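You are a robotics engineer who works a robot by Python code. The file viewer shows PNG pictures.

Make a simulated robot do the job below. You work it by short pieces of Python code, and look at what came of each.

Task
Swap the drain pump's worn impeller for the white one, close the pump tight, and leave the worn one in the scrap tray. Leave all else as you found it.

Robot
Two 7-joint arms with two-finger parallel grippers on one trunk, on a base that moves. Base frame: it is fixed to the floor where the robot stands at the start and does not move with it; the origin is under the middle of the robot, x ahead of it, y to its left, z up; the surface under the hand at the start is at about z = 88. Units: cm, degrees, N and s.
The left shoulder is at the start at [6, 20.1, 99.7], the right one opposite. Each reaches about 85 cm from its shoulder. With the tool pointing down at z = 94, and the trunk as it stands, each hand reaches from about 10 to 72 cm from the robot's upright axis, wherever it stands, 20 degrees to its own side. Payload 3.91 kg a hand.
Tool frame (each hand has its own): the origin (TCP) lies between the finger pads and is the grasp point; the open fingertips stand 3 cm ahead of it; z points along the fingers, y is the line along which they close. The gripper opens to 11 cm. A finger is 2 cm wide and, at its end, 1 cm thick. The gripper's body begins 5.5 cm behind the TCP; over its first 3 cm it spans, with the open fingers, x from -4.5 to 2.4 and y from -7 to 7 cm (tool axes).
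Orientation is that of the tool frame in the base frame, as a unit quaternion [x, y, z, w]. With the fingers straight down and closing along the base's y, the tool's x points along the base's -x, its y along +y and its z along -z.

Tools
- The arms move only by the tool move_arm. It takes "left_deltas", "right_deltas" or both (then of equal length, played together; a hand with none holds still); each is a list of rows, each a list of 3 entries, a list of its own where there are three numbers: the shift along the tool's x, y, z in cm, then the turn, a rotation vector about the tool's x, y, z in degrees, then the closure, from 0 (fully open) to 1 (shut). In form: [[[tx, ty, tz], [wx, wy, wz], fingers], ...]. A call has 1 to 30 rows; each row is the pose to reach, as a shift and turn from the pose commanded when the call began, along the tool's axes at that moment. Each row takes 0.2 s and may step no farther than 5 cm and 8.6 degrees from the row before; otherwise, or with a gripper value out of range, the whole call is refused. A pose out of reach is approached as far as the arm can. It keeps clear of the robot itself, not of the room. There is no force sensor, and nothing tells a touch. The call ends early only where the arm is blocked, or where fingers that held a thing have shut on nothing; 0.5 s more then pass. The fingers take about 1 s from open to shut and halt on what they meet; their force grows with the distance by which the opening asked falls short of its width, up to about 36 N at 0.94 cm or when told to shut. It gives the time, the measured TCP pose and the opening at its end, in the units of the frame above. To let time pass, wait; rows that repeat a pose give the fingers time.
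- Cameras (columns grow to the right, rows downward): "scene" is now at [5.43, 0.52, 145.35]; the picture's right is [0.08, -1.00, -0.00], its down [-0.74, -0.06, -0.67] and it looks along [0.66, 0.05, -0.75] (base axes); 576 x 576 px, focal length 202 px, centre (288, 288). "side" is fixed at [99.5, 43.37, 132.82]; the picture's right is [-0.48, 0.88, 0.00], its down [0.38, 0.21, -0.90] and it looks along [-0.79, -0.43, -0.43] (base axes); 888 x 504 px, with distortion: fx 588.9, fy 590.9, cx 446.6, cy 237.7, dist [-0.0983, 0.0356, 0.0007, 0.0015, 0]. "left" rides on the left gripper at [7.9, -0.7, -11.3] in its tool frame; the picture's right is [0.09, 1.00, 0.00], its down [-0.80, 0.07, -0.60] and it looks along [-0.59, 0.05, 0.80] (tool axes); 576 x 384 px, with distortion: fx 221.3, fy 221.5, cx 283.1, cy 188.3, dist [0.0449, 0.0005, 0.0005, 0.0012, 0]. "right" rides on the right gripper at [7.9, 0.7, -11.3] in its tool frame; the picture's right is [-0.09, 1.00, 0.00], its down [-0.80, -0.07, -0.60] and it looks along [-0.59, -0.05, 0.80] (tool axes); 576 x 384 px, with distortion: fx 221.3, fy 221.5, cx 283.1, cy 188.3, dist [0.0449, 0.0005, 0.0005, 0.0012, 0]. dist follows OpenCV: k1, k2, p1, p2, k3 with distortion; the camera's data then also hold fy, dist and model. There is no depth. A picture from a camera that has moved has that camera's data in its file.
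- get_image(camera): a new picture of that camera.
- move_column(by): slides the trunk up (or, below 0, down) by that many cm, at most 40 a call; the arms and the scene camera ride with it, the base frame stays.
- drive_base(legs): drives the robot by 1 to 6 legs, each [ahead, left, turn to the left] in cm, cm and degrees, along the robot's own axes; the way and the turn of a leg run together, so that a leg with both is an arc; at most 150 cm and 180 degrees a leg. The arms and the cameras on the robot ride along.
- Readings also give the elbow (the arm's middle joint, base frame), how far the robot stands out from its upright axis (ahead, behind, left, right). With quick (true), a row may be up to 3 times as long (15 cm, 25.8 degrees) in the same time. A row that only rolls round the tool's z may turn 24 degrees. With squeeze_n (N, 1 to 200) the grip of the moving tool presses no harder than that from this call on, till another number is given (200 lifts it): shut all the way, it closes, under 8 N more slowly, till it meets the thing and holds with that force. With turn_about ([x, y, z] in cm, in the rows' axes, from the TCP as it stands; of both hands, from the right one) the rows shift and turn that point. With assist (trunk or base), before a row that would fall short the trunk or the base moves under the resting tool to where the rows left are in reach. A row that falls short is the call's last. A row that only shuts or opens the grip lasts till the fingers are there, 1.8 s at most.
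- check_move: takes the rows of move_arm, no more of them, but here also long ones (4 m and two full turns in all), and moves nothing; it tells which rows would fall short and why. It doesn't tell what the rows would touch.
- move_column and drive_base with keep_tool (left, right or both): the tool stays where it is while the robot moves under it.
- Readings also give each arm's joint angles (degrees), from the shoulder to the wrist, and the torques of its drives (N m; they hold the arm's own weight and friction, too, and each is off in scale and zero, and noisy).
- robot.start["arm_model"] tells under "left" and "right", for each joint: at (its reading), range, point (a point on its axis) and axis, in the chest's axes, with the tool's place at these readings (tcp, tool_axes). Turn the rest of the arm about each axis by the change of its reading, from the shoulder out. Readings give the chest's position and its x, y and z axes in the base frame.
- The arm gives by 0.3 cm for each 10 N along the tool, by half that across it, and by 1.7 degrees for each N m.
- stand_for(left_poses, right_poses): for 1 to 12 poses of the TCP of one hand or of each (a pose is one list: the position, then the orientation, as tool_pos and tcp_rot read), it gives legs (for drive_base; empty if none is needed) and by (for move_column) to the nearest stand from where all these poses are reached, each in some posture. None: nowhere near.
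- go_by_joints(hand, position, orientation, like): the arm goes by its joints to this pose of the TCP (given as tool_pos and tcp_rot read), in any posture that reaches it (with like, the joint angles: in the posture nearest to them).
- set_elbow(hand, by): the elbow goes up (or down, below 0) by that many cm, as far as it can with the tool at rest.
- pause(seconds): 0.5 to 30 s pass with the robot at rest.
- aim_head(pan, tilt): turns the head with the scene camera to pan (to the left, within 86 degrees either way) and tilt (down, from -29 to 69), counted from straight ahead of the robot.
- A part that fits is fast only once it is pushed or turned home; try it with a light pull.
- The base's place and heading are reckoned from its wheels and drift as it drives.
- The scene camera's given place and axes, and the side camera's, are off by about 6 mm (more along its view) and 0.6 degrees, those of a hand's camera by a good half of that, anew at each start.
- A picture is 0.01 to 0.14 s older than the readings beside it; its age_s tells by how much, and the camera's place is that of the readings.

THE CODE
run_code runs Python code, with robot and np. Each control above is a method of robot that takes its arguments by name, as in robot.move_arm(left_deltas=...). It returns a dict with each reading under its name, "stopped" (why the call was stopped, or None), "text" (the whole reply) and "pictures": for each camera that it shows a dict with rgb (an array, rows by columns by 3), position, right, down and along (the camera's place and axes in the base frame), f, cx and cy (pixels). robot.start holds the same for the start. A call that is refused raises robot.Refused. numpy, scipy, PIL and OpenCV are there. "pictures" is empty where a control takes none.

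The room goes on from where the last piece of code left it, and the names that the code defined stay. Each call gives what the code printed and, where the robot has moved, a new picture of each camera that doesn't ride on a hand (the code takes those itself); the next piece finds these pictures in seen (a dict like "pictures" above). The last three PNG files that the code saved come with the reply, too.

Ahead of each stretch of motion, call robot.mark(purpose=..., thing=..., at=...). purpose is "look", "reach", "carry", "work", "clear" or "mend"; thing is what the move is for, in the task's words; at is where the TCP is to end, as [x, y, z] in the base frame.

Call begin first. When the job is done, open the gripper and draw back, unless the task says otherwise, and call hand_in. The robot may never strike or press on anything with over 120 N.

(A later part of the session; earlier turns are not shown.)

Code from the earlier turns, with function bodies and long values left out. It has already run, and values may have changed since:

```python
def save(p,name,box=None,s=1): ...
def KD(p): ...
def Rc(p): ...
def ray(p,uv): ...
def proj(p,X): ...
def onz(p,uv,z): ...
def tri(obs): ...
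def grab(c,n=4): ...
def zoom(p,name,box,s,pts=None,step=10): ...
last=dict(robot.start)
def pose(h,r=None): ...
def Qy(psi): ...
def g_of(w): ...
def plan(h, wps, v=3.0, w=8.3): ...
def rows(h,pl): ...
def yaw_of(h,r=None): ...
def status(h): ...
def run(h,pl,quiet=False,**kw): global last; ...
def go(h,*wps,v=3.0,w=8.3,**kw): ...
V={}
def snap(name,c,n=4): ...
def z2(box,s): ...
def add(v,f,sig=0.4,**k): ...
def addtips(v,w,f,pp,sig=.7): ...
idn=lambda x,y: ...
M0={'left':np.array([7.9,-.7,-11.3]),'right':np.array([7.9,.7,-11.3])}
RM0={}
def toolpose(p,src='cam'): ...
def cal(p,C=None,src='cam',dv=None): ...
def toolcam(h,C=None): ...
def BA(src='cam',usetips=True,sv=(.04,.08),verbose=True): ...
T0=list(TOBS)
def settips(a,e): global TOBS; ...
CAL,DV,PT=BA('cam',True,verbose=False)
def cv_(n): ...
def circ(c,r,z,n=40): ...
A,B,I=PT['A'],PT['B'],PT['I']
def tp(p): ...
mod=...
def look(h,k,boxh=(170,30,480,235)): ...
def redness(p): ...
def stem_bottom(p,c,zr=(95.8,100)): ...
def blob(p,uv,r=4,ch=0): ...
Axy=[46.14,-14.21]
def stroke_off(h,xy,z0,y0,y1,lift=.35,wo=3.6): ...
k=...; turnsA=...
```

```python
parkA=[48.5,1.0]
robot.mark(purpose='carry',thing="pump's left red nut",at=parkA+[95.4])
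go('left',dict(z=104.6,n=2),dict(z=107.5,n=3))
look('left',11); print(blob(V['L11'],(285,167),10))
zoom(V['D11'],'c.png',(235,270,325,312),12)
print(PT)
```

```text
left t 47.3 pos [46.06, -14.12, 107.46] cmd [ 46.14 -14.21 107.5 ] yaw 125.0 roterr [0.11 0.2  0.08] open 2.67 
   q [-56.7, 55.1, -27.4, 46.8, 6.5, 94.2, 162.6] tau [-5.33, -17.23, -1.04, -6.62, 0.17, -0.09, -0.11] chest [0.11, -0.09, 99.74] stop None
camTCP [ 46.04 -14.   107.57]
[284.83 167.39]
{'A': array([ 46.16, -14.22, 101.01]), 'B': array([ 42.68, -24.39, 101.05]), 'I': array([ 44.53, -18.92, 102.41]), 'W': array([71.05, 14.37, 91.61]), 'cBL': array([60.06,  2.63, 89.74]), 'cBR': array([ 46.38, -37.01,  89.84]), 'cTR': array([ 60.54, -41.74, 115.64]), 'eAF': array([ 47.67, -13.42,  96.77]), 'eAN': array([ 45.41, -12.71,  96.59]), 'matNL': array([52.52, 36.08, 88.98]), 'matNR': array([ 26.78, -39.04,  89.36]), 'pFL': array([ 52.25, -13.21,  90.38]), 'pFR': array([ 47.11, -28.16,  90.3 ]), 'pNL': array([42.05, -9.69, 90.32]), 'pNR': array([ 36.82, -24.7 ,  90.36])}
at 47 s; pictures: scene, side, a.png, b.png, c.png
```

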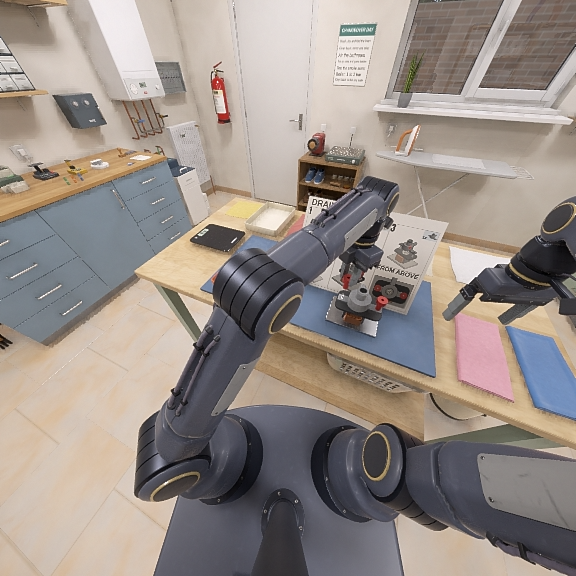

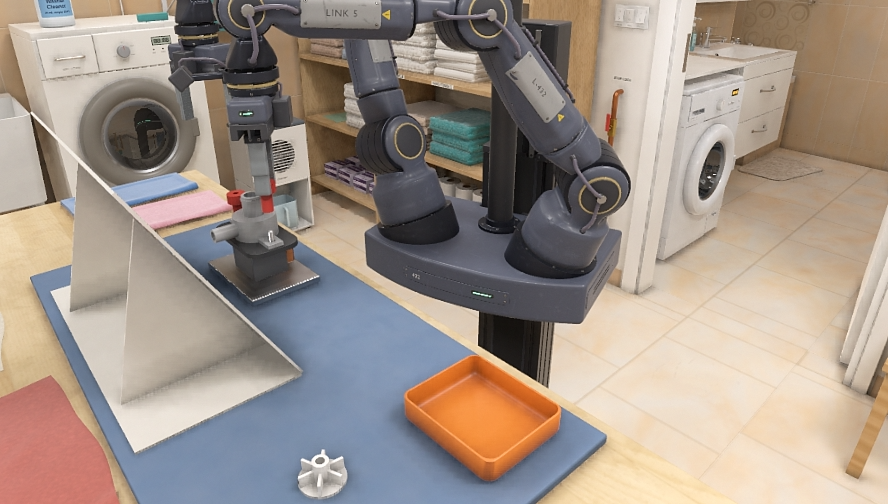

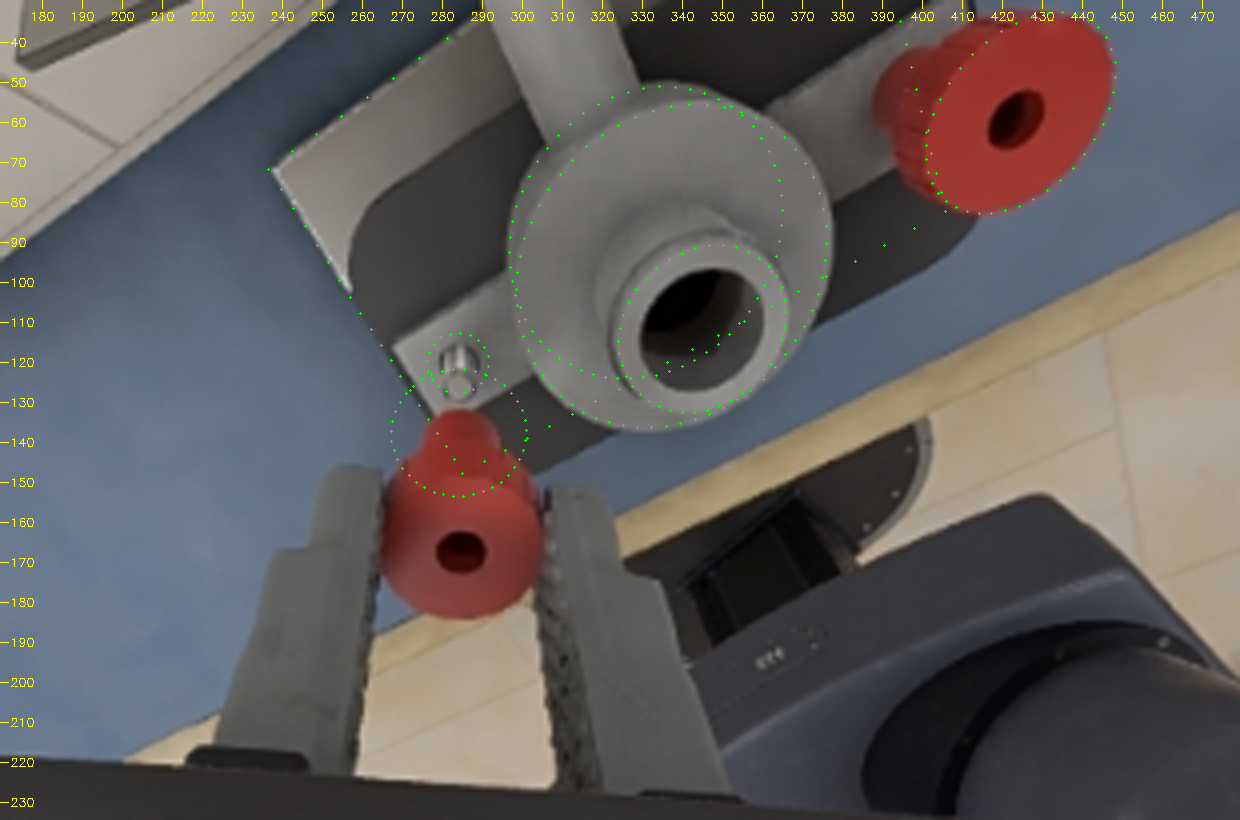

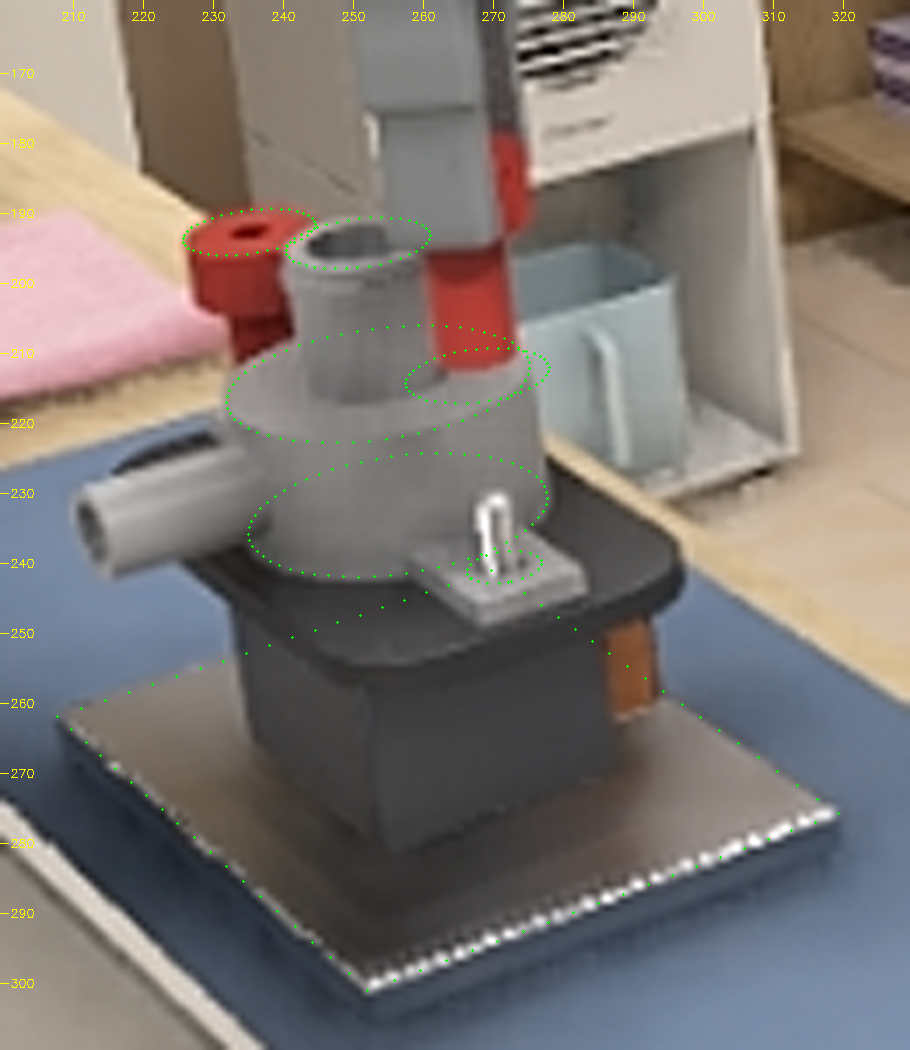

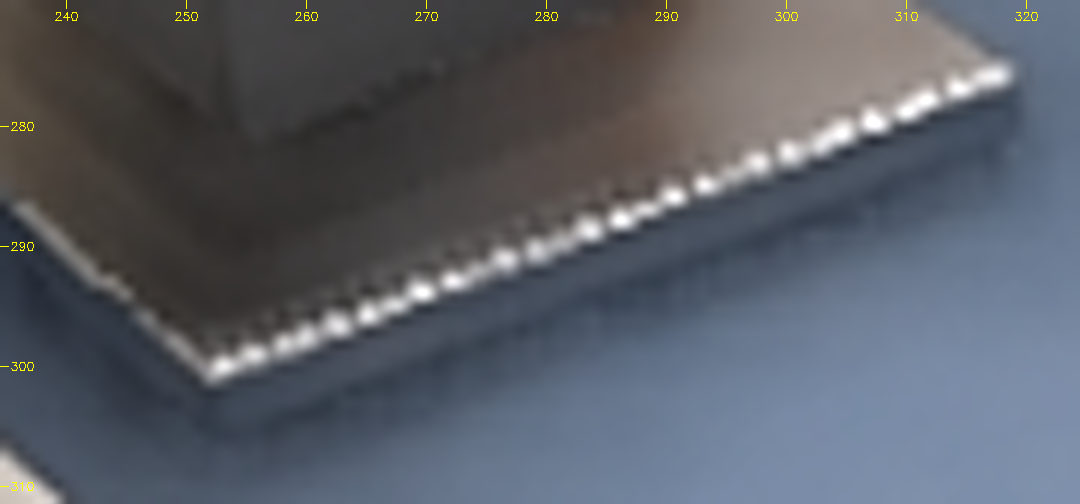

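```python
go('left',dict(p=[47.3,-8,106]),dict(p=[48.3,-1,101]),dict(p=parkA+[97.5]),dict(z=95.8,n=3))
go('left',dict(z=95.4,n=2))
p=snap('L12','left'); d=snap('D12','side'); print(tp(p),blob(p,(285,167),10))
zoom(d,'a.png',(310,240,420,350),8)
```

```text
left t 49.9 pos [48.56, 1.14, 95.83] cmd [48.5  1.  95.8] yaw 125.0 roterr [-0.05  0.15 -0.03] open 2.67 
   q [-48.0, 44.0, -30.8, 81.4, 2.7, 67.2, 147.1] tau [-4.92, -13.71, -0.98, -5.83, 0.26, -0.27, -0.1] chest [0.11, -0.05, 99.74] stop None
left t 50.5 pos [48.42, 1.14, 95.57] cmd [48.5  1.  95.4] yaw 125.0 roterr [-0.05  0.15 -0.03] open 2.67 
   q [-48.0, 44.2, -30.7, 82.1, 2.7, 66.4, 147.2] tau [-5.28, -13.3, -0.46, -5.77, 0.26, -0.17, -0.09] chest [0.11, -0.05, 99.74] stop None
[48.3   1.26 95.42] [284.82 167.51]
at 51 s; pictures: scene, side, a.png
```

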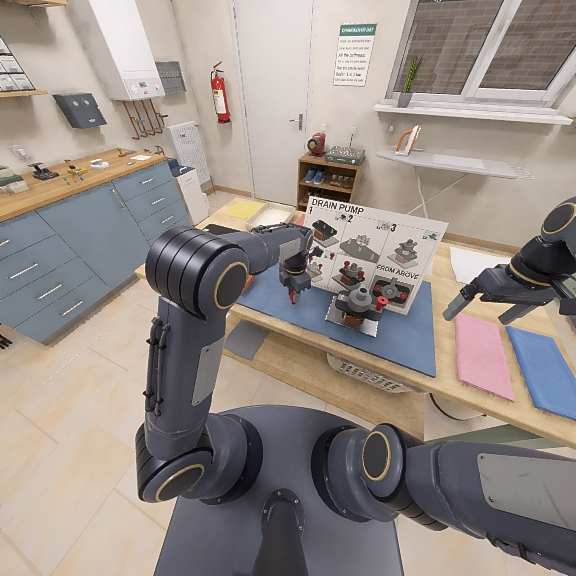

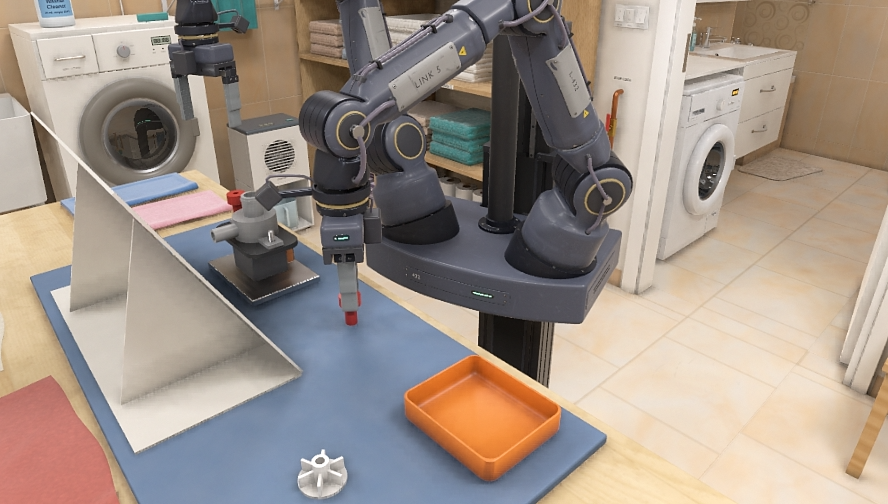

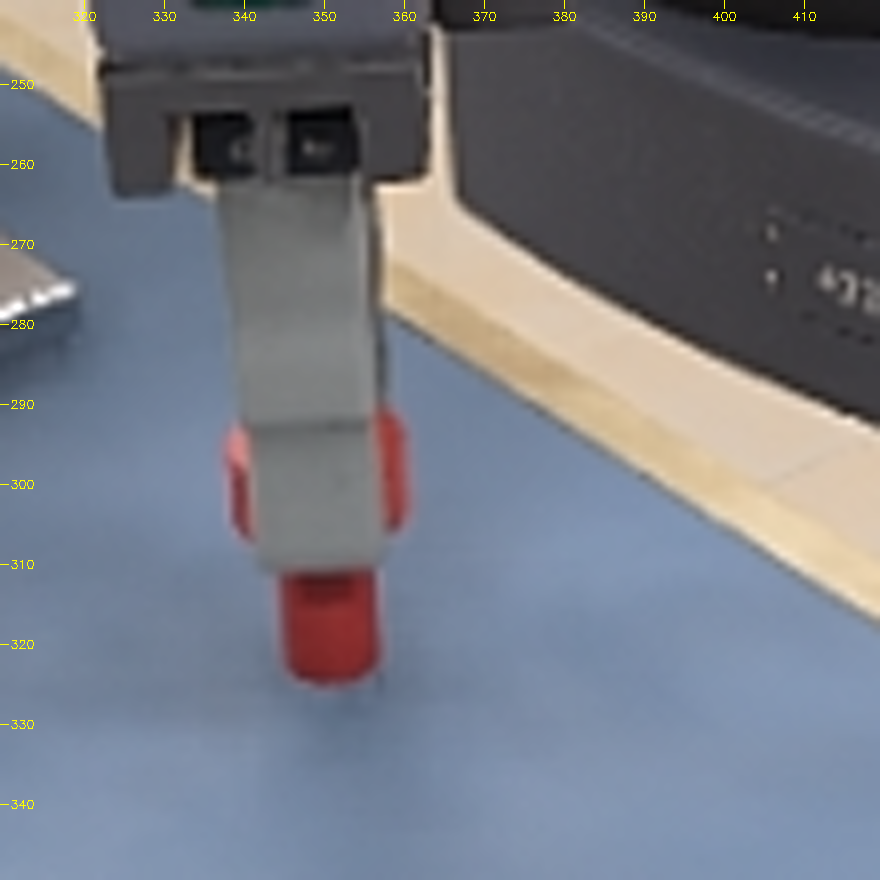

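```python
go('left',dict(z=95.2))
d=snap('D13','side'); print(stem_bottom(V['D12'],np.array([48.45,1.15]),(88,92)),stem_bottom(d,np.array([48.45,1.15]),(88,92)))
s=snap('S13','scene'); zoom(s,'a.png',(285,185,455,345),6,step=0)
```

```text
left t 51.0 pos [48.53, 1.13, 95.28] cmd [48.5  1.  95.2] yaw 125.0 roterr [-0.05  0.15 -0.03] open 2.67 
   q [-47.9, 44.4, -30.7, 82.0, 2.8, 66.3, 147.1] tau [-5.38, -13.87, -0.76, -5.5, 0.13, -0.23, -0.06] chest [0.12, -0.05, 99.74] stop None
89.43 89.24
at 51 s; pictures: scene, side, a.png
```

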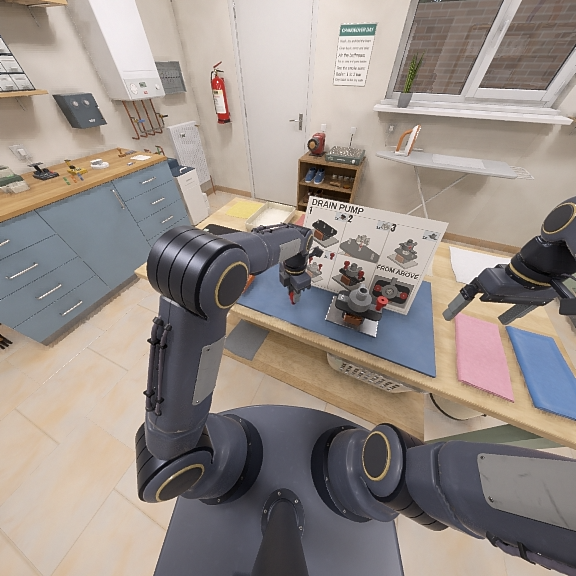

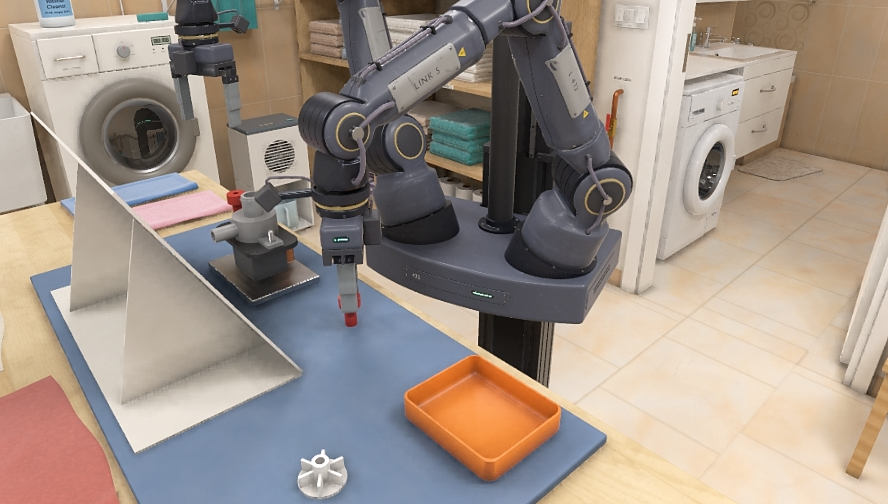

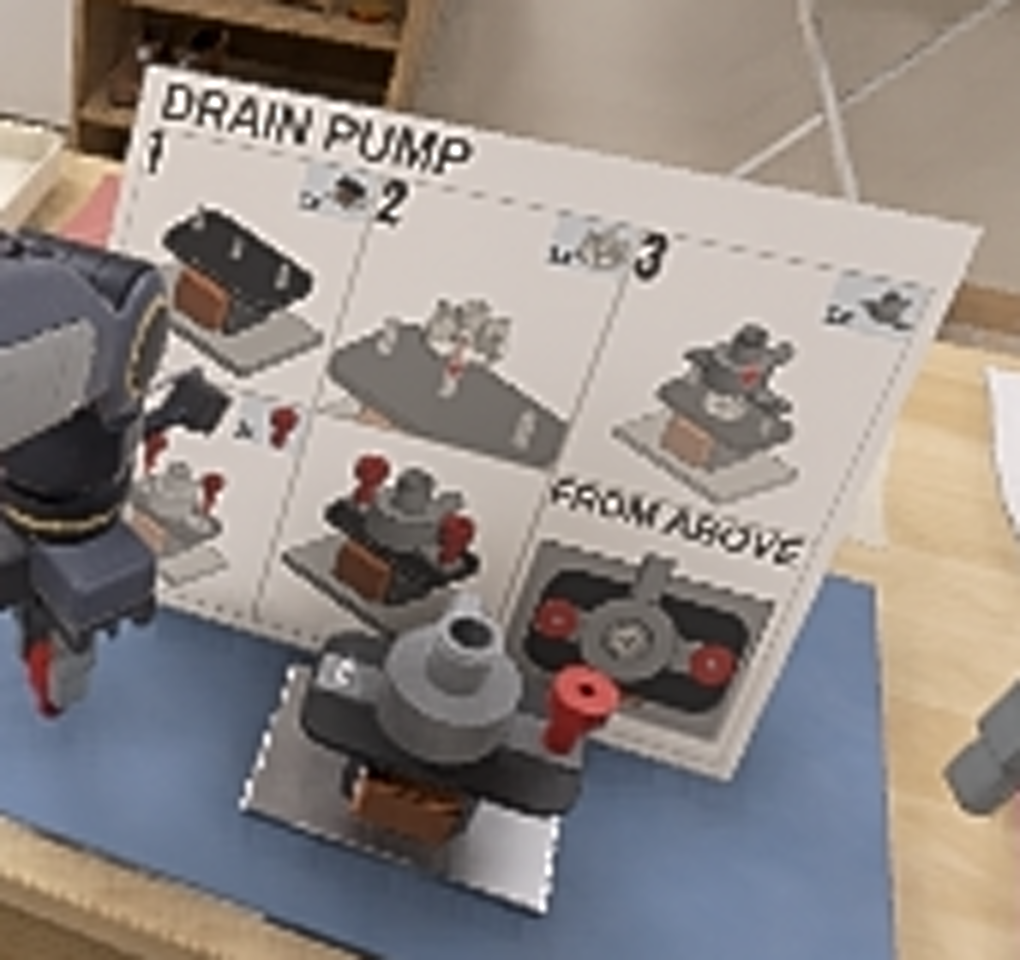

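```python
prev=89.24
for z in [94.9,94.65,94.4]:
    go('left',dict(z=z))
    d=snap('D13','side'); sb=stem_bottom(d,np.array([48.45,1.15]),(87.5,92)); tau=last['left_joint torques']; print(sb)
    if tau[1]+tau[3]>-17.5 or prev-sb<.15: break
    prev=sb
```

```text
left t 51.5 pos [48.52, 1.13, 95.28] cmd [48.5  1.  94.9] yaw 125.0 roterr [ 0.05  0.1  -0.03] open 2.67 
   q [-47.9, 44.4, -30.7, 82.0, 2.8, 66.2, 147.1] tau [-4.06, -9.43, -0.75, -4.06, 0.35, -0.31, -0.12] chest [0.19, -0.08, 99.72] stop None
89.25
at 52 s; pictures: scene, side
```

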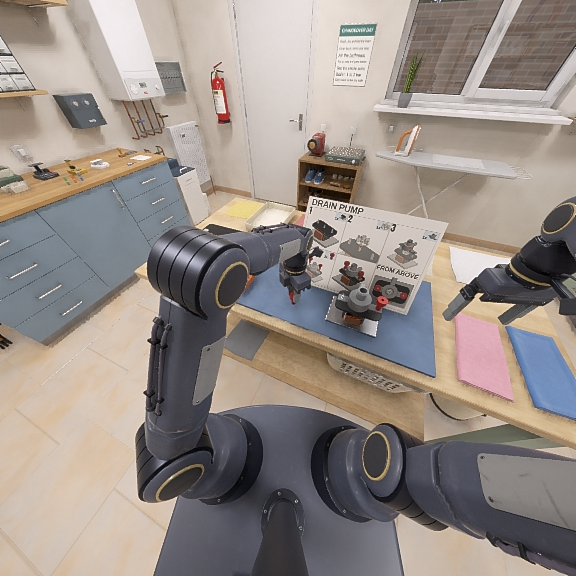

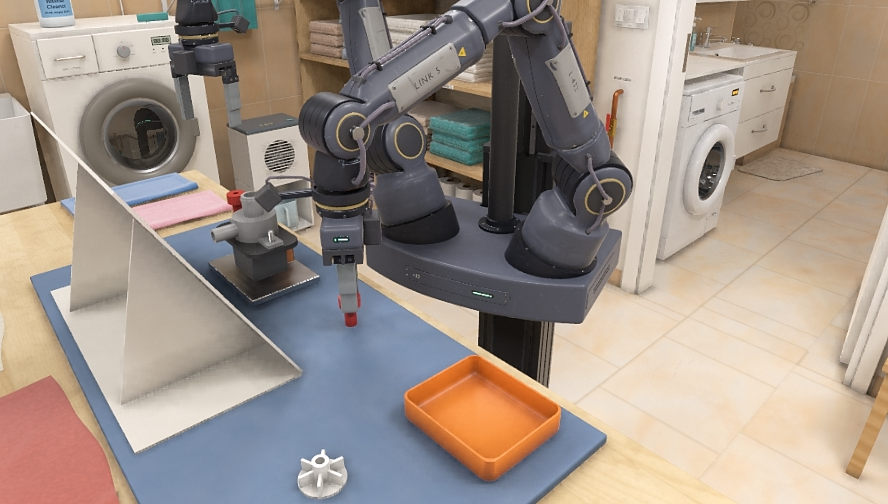

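```python
robot.mark(purpose='clear',thing="pump's left red nut",at=[48.5,3,107])
go('left',dict(z=95.15),dict(g=g_of(5)),dict(z=99,n=2),dict(p=[48.5,3,107]))
p=snap('L14','left'); d=snap('D14','side')
zoom(p,'c.png',(0,0,576,384),2,step=50)
print(last['text'])
pl=plan('right',[dict(p=[39.5,-28.5,109.5],yaw=-75),dict(p=[42.6,-24.4,106.5],yaw=-150),dict(z=102.8)])
print(robot.check_move(right_deltas=rows('right',pl))['text'])
```

```text
left t 53.8 pos [48.61, 3.13, 107.16] cmd [ 48.5   3.  107. ] yaw 125.0 roterr [ 0.21  0.15 -0.03] open 4.95 
   q [-49.5, 37.8, -32.5, 69.2, 0.6, 85.3, 146.4] tau [-4.97, -12.42, -0.28, -6.36, 0.28, -0.21, -0.1] chest [0.23, -0.08, 99.7] stop None
time_s: 53.8
left_tool_pos: [48.61, 3.13, 107.16]
left_tcp_rot: [0.887, -0.462, -0.002, -0.001]
left_opening: 4.95
left_joint angles: [-49.5, 37.8, -32.5, 69.2, 0.6, 85.3, 146.4]
left_joint torques: [-4.97, -12.42, -0.28, -6.36, 0.28, -0.21, -0.1]
left_elbow: [19.5, 14.39, 130.13]
right_tool_pos: [32.73, -39.49, 111.0]
right_tcp_rot: [0.001, 1.0, 0.0, -0.001]
right_opening: 11.0
right_joint angles: [16.3, -5.7, 0.9, 90.3, -19.2, 89.9, -16.3]
right_joint torques: [-0.32, -6.18, 1.9, -6.45, -0.08, -0.05, 0.03]
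right_elbow: [2.82, -30.79, 131.51]
left joints allow a turn about the tool's z of: [350.0, -60.0]
trunk travel left (down, up): [-44.1, 14.9]
robot x, y, heading: [0.15, -0.18, 0.0]
stands out: [56.1, 28.7, 29.8, 46.6]
chest position: [0.23, -0.08, 99.7]
chest axes: [[1.0, 0.0, -0.0014], [0.0, 1.0, 0.0009], [0.0014, -0.0009, 1.0]]
head pan, tilt: [4.4, 48.1]
every row is in reach
at 54 s; pictures: scene, side, c.png
```

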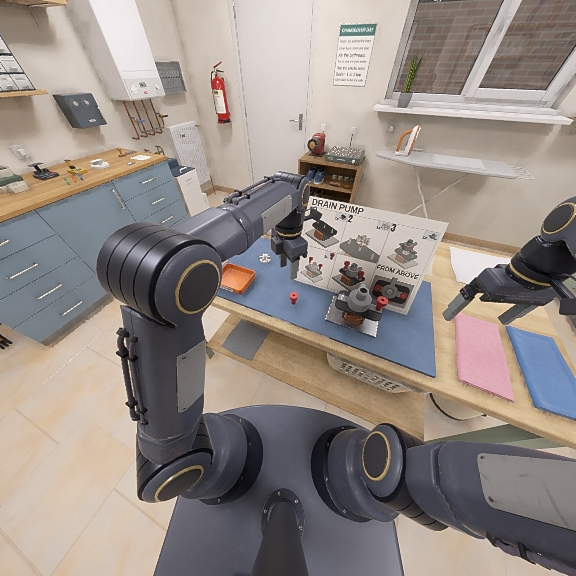

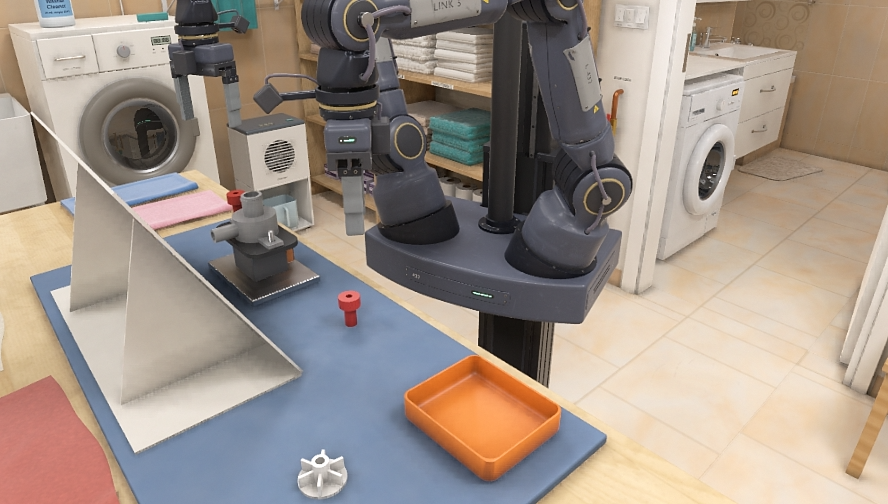

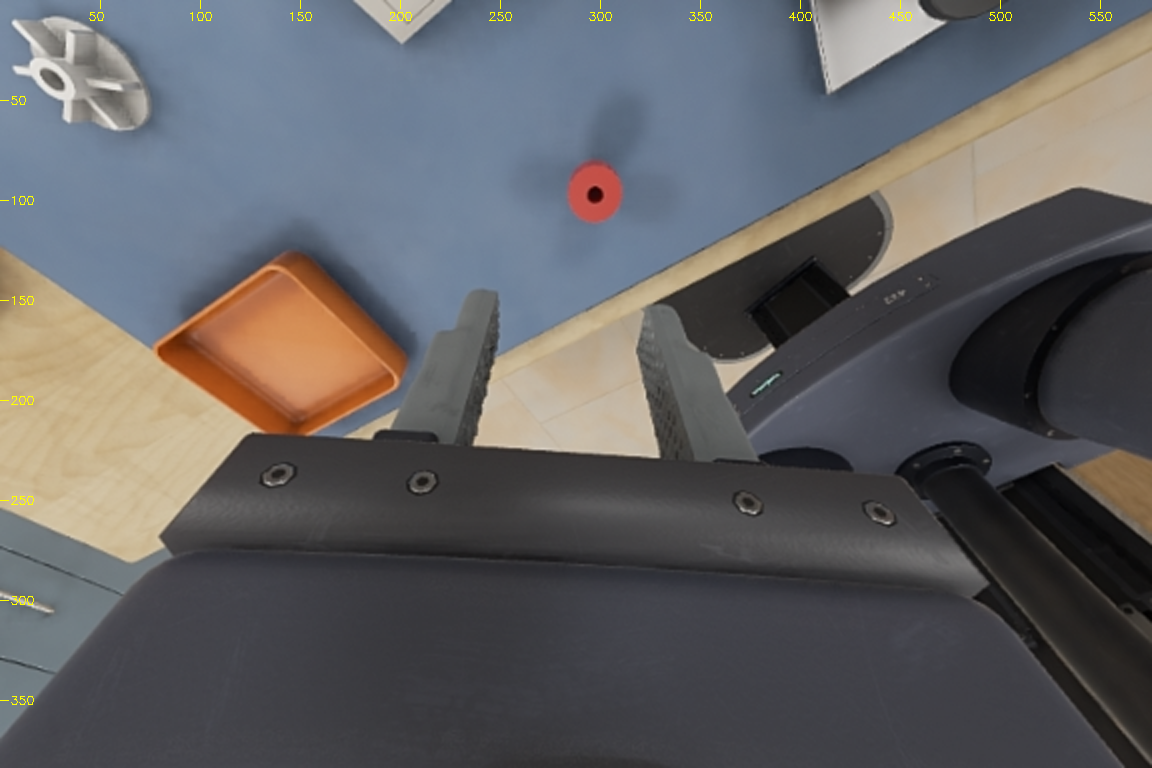

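```python
robot.mark(purpose='reach',thing="pump's right red nut",at=[42.65,-24.4,102.8])
go('right',dict(p=[42.65,-24.4,106.5],yaw=-162,g=g_of(4.0)))
p=snap('R15','right'); snap('D15','side'); print(tp(p)); print([l for l in last['text'].split('\n') if 'allow' in l])
zoom(p,'a.png',(110,15,350,200),5,proj(cal(p,CAL,'tcp'),mod))
zoom(p,'b.png',(0,0,576,384),2,step=50)
zoom(V['L14'],'c.png',(0,0,90,75),12)
```

```text
right t 59.2 pos [42.78, -24.39, 106.58] cmd [ 42.65 -24.4  106.5 ] yaw -162.0 roterr [-0.05  0.34  0.06] open 4.0 
   q [-13.8, 10.9, -6.3, 90.0, -18.9, 82.4, 172.6] tau [-2.18, -8.27, 2.05, -6.46, -0.12, -0.03, 0.04] chest [0.13, -0.1, 99.62] stop None
[ 42.74 -24.34 106.62]
["right joints allow a turn about the tool's z of: [0.0, -350.0]"]
at 59 s; pictures: scene, side, a.png, b.png, c.png
```

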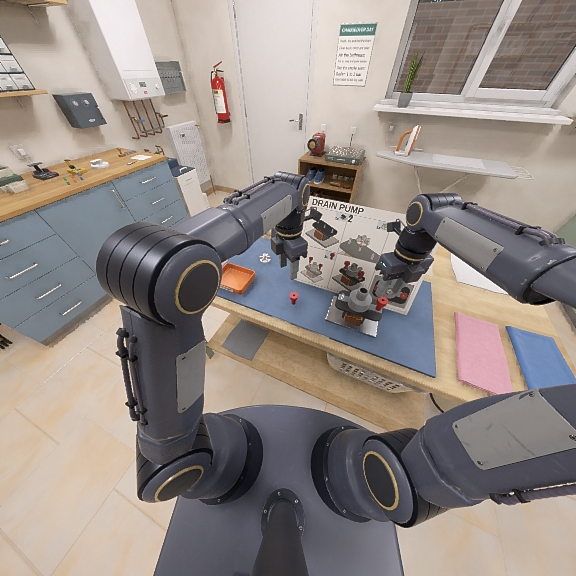

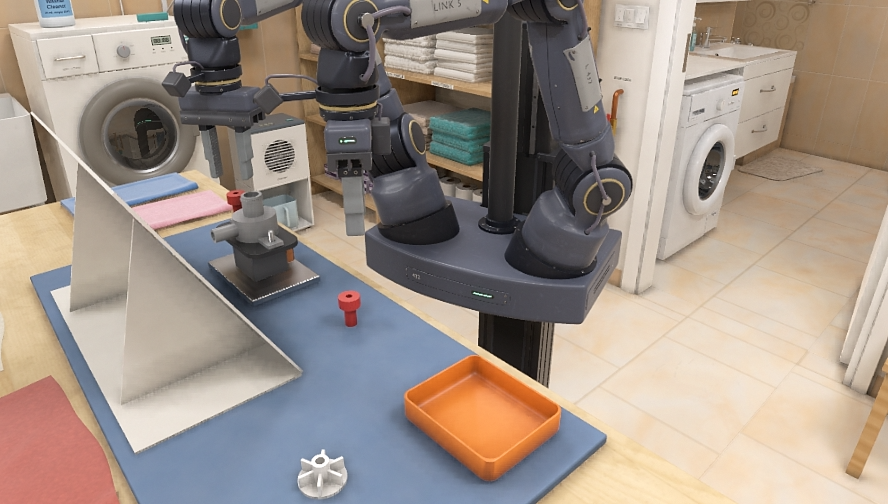

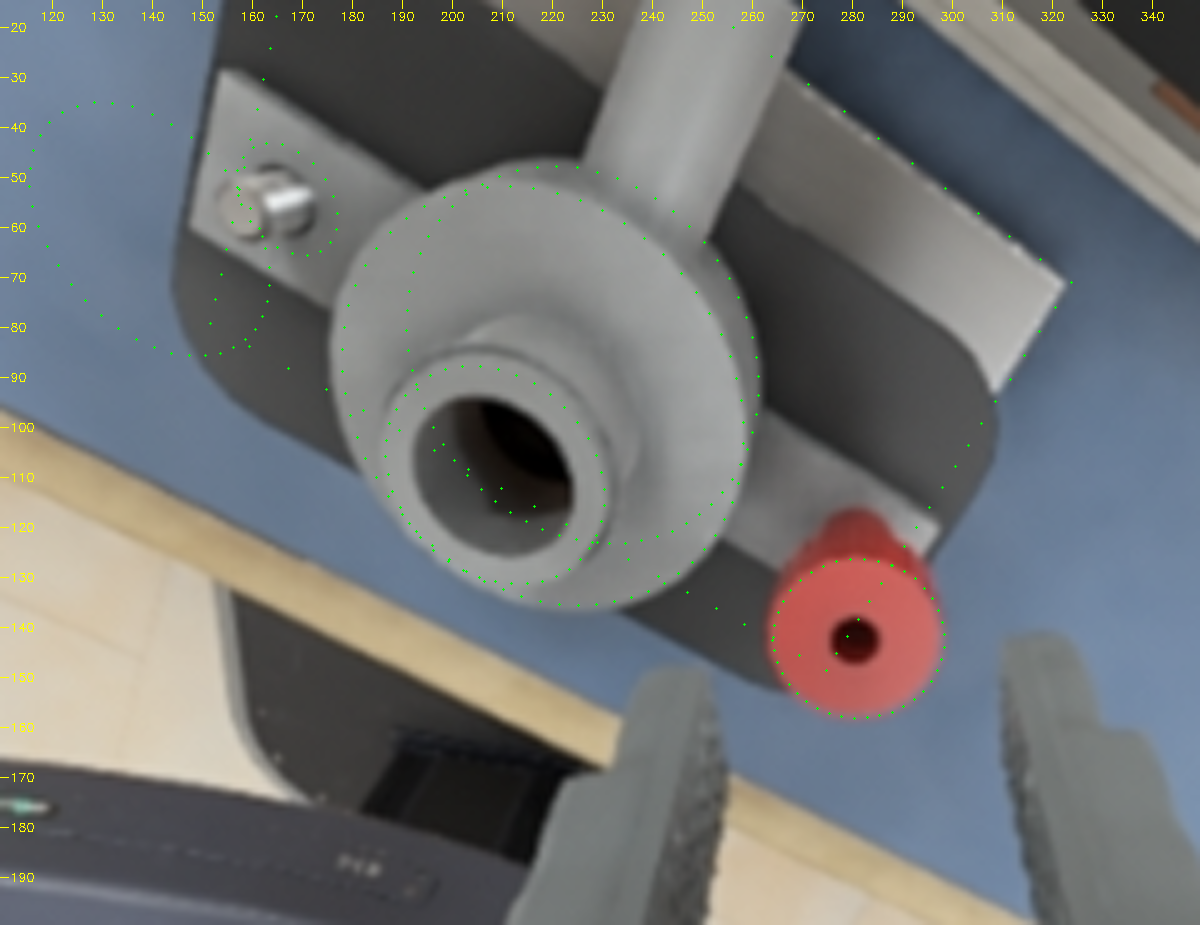

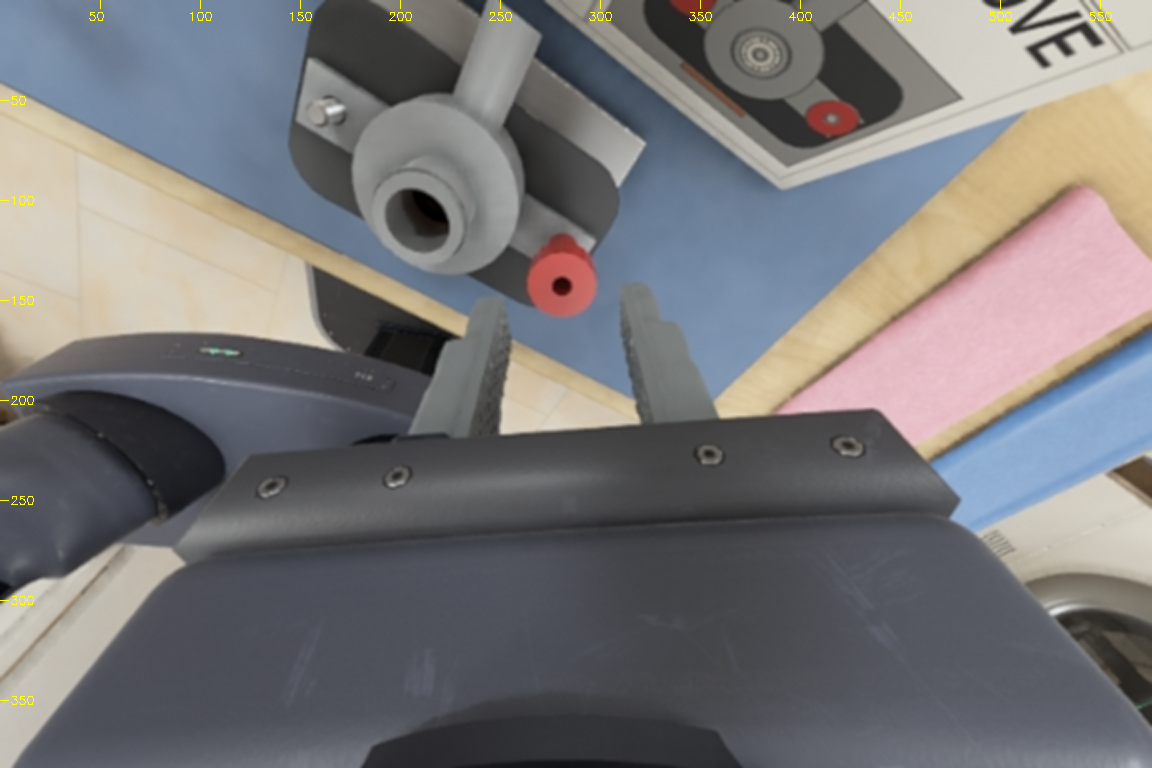

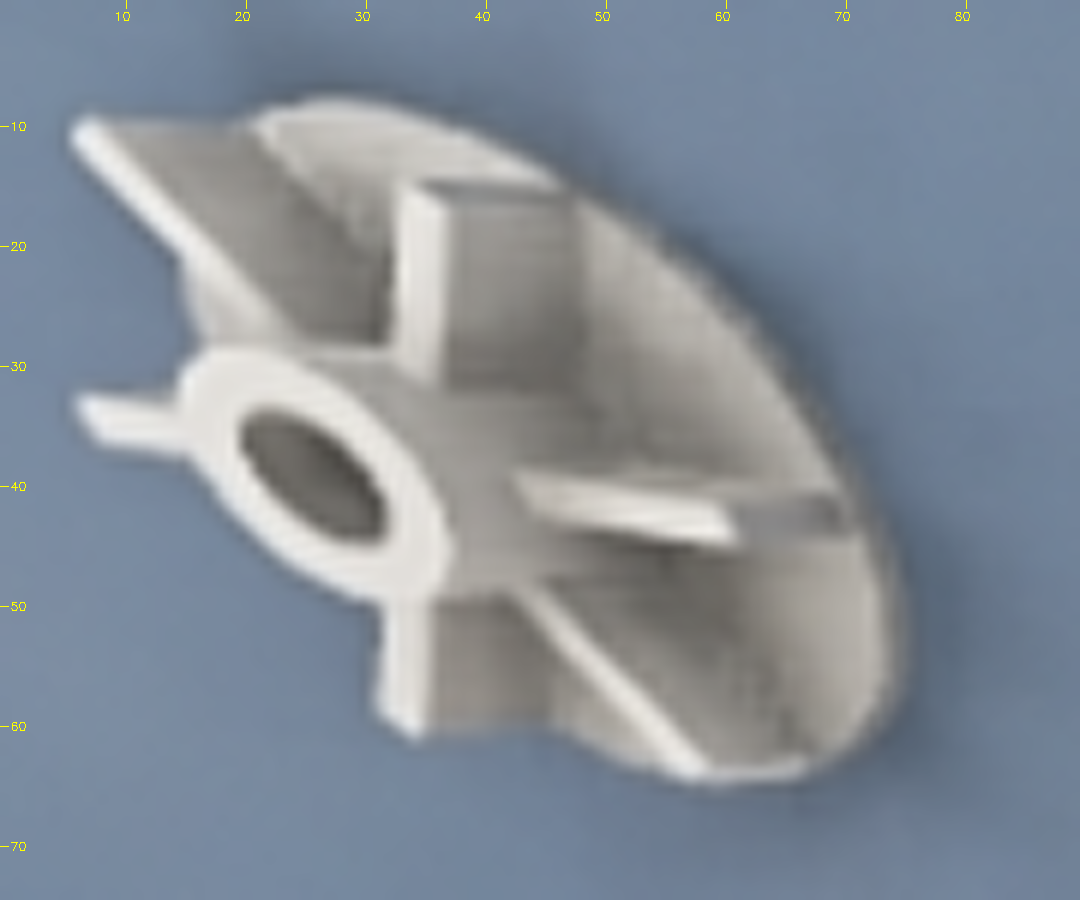

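```python
def toolpose(p,src='mix'):
    h=p['cam']; Qm=Rc(p).T@RM0[h]
    tc=p['position']-Qm@M0[h]; tt=pose(h,p['r'])[0]
    return {'cam':tc,'tcp':tt,'mix':(tc+tt)/2}[src],Qm
cal.__defaults__=(None,'mix',None)
add('R15',z2((110,15),5),B=(855,640),I=(493,477),pFR=(1068,283),eAF=(221,67),eAN=(190,226))
add('R15',z2((0,0),2),.8,cBR=(782,189))
TOBS=list(T0); addtips('R15',4.0,z2((110,15),5),[(709,667),None,(1001,640),None]); T0=list(TOBS); settips(.95,.07)
f=z2((220,30),4); add('L3',f,A=(261,551),B=(926,542),I=(587,593),pFL=(129,99),pFR=(846,76),eAF=(200,392))
f=z2((170,30),4)
add('L4',f,A=(461,551),B=(929,777),pFL=(466,58),pNL=(277,455),pFR=(974,396),eAF=(440,369))
add('L5',f,I=(149,446),pNL=(678,201))
add('L6',f,I=(763,412),B=(1188,97),pFL=(236,230))
add('L7',f,I=(773,436),B=(1190,167),pFL=(243,207))
add('L11',f,I=(702,330),B=(1016,120),pFL=(271,170))
add('L14',z2((0,0),12),W=(313,476))
add('L14',z2((0,0),2),.7,pNL=(828,94),cBL=(402,44))
CAL,DV,PT=BA('mix',True,sv=(.07,.12))
for n in ['L3','L4','L5','L6','L7','L11','R15']:
    h=V[n]['cam']; q=cal(V[n],CAL,'mix',DV[n]); tc=toolcam(h); Qm=Rc(q).T@Rc(tc); t=q['position']-Qm@tc['position']
    print(n,'true tcp',t,'cmd',V[n]['cmd'][h]['p'],'zaxis',Qm[:,2]*57.3,'nut in tool',Qm.T@(PT['A' if h=='left' else 'B']-t))
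```

```text
mix True cost 38.8 {'left': array([-0.17, -0.12,  0.45, -0.13, -0.12,  0.2 ]), 'right': array([-0.26,  0.05,  0.04, -0.24, -0.06, -0.52]), 'side': array([ 0.25,  0.09, -0.24, -0.31, -0.03, -0.02]), 'scene': array([-0.54, -0.48,  0.44,  0.15, -0.45,  0.4 ])}
D0 {'A': [-0.0, 0.1], 'B': [0.3, 0.1], 'I': [-0.3, 0.2], 'pFL': [-0.2, 0.4], 'pNL': [0.3, -0.0], 'pFR': [-0.2, -0.3], 'eAF': [-0.4, -0.1], 'eAN': [0.4, -0.4], 'matNL': [-0.2, 0.1], 'cBL': [1.1, -0.4], 'W': [-0.2, 0.2], 'cTR': [0.1, 0.1]} None
L0 {'A': [0.2, -0.1], 'I': [0.1, 0.2], 'pNL': [-0.2, 0.1], 'pFL': [-0.5, 0.2], 'eAN': [0.1, -0.1], 'eAF': [-0.2, -0.5], 'matNL': [0.3, 0.1], 'cBL': [0.3, 0.9]} [ 0.    0.01 -0.02  0.02 -0.03 -0.  ]
L1 {'A': [0.1, -0.3], 'I': [0.2, -0.1], 'pNL': [0.1, -0.3], 'pFL': [-0.1, -0.0], 'pNR': [0.0, 0.0], 'eAN': [-0.0, 0.1], 'eAF': [-0.2, 0.9]} [ 0.02 -0.01 -0.02 -0.   -0.    0.  ]
L11 {'I': [0.1, 0.1], 'B': [-0.1, -0.1], 'pFL': [0.0, -0.1]} [ 0.   -0.01 -0.01 -0.02 -0.01  0.01]
L14 {'W': [0.1, -0.0], 'pNL': [-0.2, 0.2], 'cBL': [0.0, -0.2]} [-0.01  0.01 -0.03  0.02  0.   -0.03]
L2 {'A': [0.1, -0.1], 'B': [-0.1, -0.1], 'I': [-0.1, 0.1], 'pFL': [-0.2, 0.5], 'pFR': [0.0, -0.2], 'pNL': [0.5, -0.1], 'eAF': [-0.1, -0.1], 'matNR': [-0.4, 0.6]} [-0.03  0.03 -0.07  0.04  0.    0.03]
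L3 {'A': [0.1, 0.1], 'B': [-0.1, -0.0], 'I': [-0.0, 0.2], 'pFL': [-0.2, 0.2], 'pFR': [0.1, -0.1], 'eAF': [0.0, -0.4]} [-0.04  0.04  0.04  0.02  0.01  0.02]
L4 {'A': [0.2, 0.0], 'B': [0.0, 0.2], 'pFL': [0.1, -0.0], 'pNL': [0.2, 0.0], 'pFR': [-0.2, 0.1], 'eAF': [-0.7, -0.3]} [-0.    0.03  0.01  0.02  0.05 -0.04]
L5 {'I': [-0.1, -0.0], 'pNL': [0.1, 0.0]} [-0.01 -0.03  0.03 -0.   -0.   -0.02]
L6 {'I': [0.0, 0.4], 'B': [-0.0, -0.1], 'pFL': [-0.0, -0.3]} [ 0.01  0.03  0.05 -0.04  0.03 -0.03]
L7 {'I': [-0.1, -0.1], 'B': [0.1, 0.0], 'pFL': [-0.1, 0.0]} [ 0.04 -0.03  0.03 -0.02 -0.    0.01]
R0 {'A': [0.3, 0.0], 'I': [-0.5, 0.1], 'pNR': [0.0, 0.1], 'pNL': [0.1, 0.2], 'pFR': [0.1, -0.7], 'matNR': [-0.5, 0.4], 'cBR': [0.3, -0.3], 'cBL': [-0.5, -0.1], 'W': [0.1, 0.3]} [ 0.04 -0.04 -0.01  0.02  0.04 -0.08]
R15 {'B': [-0.1, -0.0], 'I': [0.2, 0.1], 'pFR': [-0.1, -0.1], 'eAF': [-0.3, 0.2], 'eAN': [0.2, -0.3], 'cBR': [0.4, 0.0]} [-0.02 -0.04 -0.01 -0.02 -0.04  0.02]
S0 {'A': [0.2, -0.2], 'B': [-0.1, -0.2], 'I': [0.1, 0.2], 'pNL': [0.1, 0.1], 'pNR': [0.0, 0.3], 'cBL': [-0.2, -0.0], 'cTR': [0.0, -0.1], 'cBR': [-0.1, 0.0], 'matNL': [0.1, 0.1]} None
tips left [[0.0, 0.6], [-0.0, 0.9], [0.0, -0.1], [0.3, 0.1], [0.3, 0.3], [-0.3, -0.1], [0.1, -0.0], [-0.6, 0.3], [0.4, -0.2], [0.6, -2.6], [-0.4, -1.8]]
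tips right [[-0.1, 0.2], [0.0, 0.2], [-0.0, 0.2], [0.5, -0.2], [-0.5, -0.3], [0.1, -0.3]]
{'A': array([ 46.13, -14.18, 100.95]), 'B': array([ 42.64, -24.35, 100.97]), 'I': array([ 44.51, -18.9 , 102.34]), 'W': array([71.08, 14.51, 91.65]), 'cBL': array([59.99,  2.73, 89.7 ]), 'cBR': array([ 46.35, -36.95,  89.68]), 'cTR': array([ 60.55, -41.72, 115.54]), 'eAF': array([ 47.61, -13.43,  96.7 ]), 'eAN': array([ 45.35, -12.65,  96.59]), 'matNL': array([52.41, 36.15, 88.94]), 'matNR': array([ 26.73, -39.07,  89.22]), 'pFL': array([ 52.19, -13.18,  90.3 ]), 'pFR': array([ 47.06, -28.15,  90.21]), 'pNL': array([41.99, -9.65, 90.27]), 'pNR': array([ 36.78, -24.68,  90.25])}
L3 true tcp [ 46.06 -14.15 102.89] cmd [ 46.13 -14.27 102.85] zaxis [  0.04   0.15 -57.3 ] nut in tool [0.08 0.01 1.94]
L4 true tcp [ 46.05 -14.18 102.91] cmd [ 46.13 -14.27 102.85] zaxis [ -0.01   0.1  -57.3 ] nut in tool [0.07 0.02 1.96]
L5 true tcp [ 46.22 -14.16 102.94] cmd [ 46.13 -14.27 102.85] zaxis [  0.25  -0.2  -57.3 ] nut in tool [ 0.1  -0.    1.99]
L6 true tcp [ 46.08 -14.09 102.99] cmd [ 46.13 -14.27 103.1 ] zaxis [  0.22   0.02 -57.3 ] nut in tool [0.1  0.01 2.04]
L7 true tcp [ 46.08 -14.1  103.09] cmd [ 46.14 -14.21 103.33] zaxis [  0.07  -0.06 -57.3 ] nut in tool [0.09 0.01 2.14]
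L11 true tcp [ 46.05 -14.07 107.51] cmd [ 46.14 -14.21 107.5 ] zaxis [ -0.1    0.07 -57.3 ] nut in tool [0.15 0.   6.55]
R15 true tcp [ 42.75 -24.42 106.59] cmd [ 42.65 -24.4  106.5 ] zaxis [ -0.18   0.04 -57.3 ] nut in tool [-0.06 -0.09  5.62]
at 59 s; pictures: none, as the robot has not moved
```

```python
A,B,I=PT['A'],PT['B'],PT['I']
plate=np.vstack([np.linspace(PT[a],PT[b],20) for a,b in [('pNL','pFL'),('pFL','pFR'),('pFR','pNR'),('pNR','pNL')]])
mod=np.vstack([circ(A,.75,96.75,20),circ(B,.75,96.75,20),circ(B,1.4,B[2]),circ(I,1.45,I[2]),circ(I,3.1,99.25,60),circ(I,3.1,96.25,60),plate])
def look(h,k,boxh=None,m=None):
    m=mod if m is None else m
    boxh=boxh or (130,20,440,235)
    n=h[0].upper()+str(k); p=snap(n,h); d=snap('D'+str(k),'side'); print('mixTCP',tp(p))
    zoom(p,'a.png',boxh,4,proj(cal(p),m))
    zoom(d,'b.png',(195,150,330,310),7,proj(cal(d),m))
Bxy=[42.58,-24.34]
go('right',dict(p=Bxy+[105.3],yaw=-157,g=g_of(3.7)),dict(z=102.8,n=3),dict(g=1))
look('right',16); print(blob(V['R16'],(282,168),10))
if 2.5<last['right_opening']<2.85 and not last['stopped']:
    robot.mark(purpose='work',thing="pump's right red nut (unscrew)",at=Bxy+[103.6])
    go('right',dict(yaw=-133,w=12),dict(yaw=178,z=102.92,w=23.5)); turnsB=335
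    look('right',17); print(blob(V['R17'],(282,168),10)); print([l for l in last['text'].split('\n') if 'allow' in l])
```

```text
right t 61.1 pos [42.65, -24.43, 102.71] cmd [ 42.58 -24.34 102.8 ] yaw -157.0 roterr [-0.14  0.09  0.07] open 2.63 
   q [-12.3, 11.9, -6.7, 95.7, -19.3, 75.4, 168.0] tau [-2.55, -8.24, 2.73, -5.52, 0.4, 0.07, 0.02] chest [0.15, -0.13, 99.62] stop None
mixTCP [ 42.57 -24.33 102.79]
[281.4  164.76]
right t 65.3 pos [42.63, -24.41, 102.82] cmd [ 42.58 -24.34 102.92] yaw 178.0 roterr [ 0.12  0.11 -0.06] open 2.6 
   q [14.8, 12.8, 25.7, 95.5, -25.8, 78.1, -161.0] tau [-3.92, -12.56, 4.31, -7.27, 0.44, -0.18, 0.08] chest [0.16, -0.13, 99.61] stop None
mixTCP [ 42.57 -24.39 102.92]
[281.53 164.72]
["right joints allow a turn about the tool's z of: [340.0, -10.0]"]
at 65 s; pictures: scene, side, a.png, b.png
```

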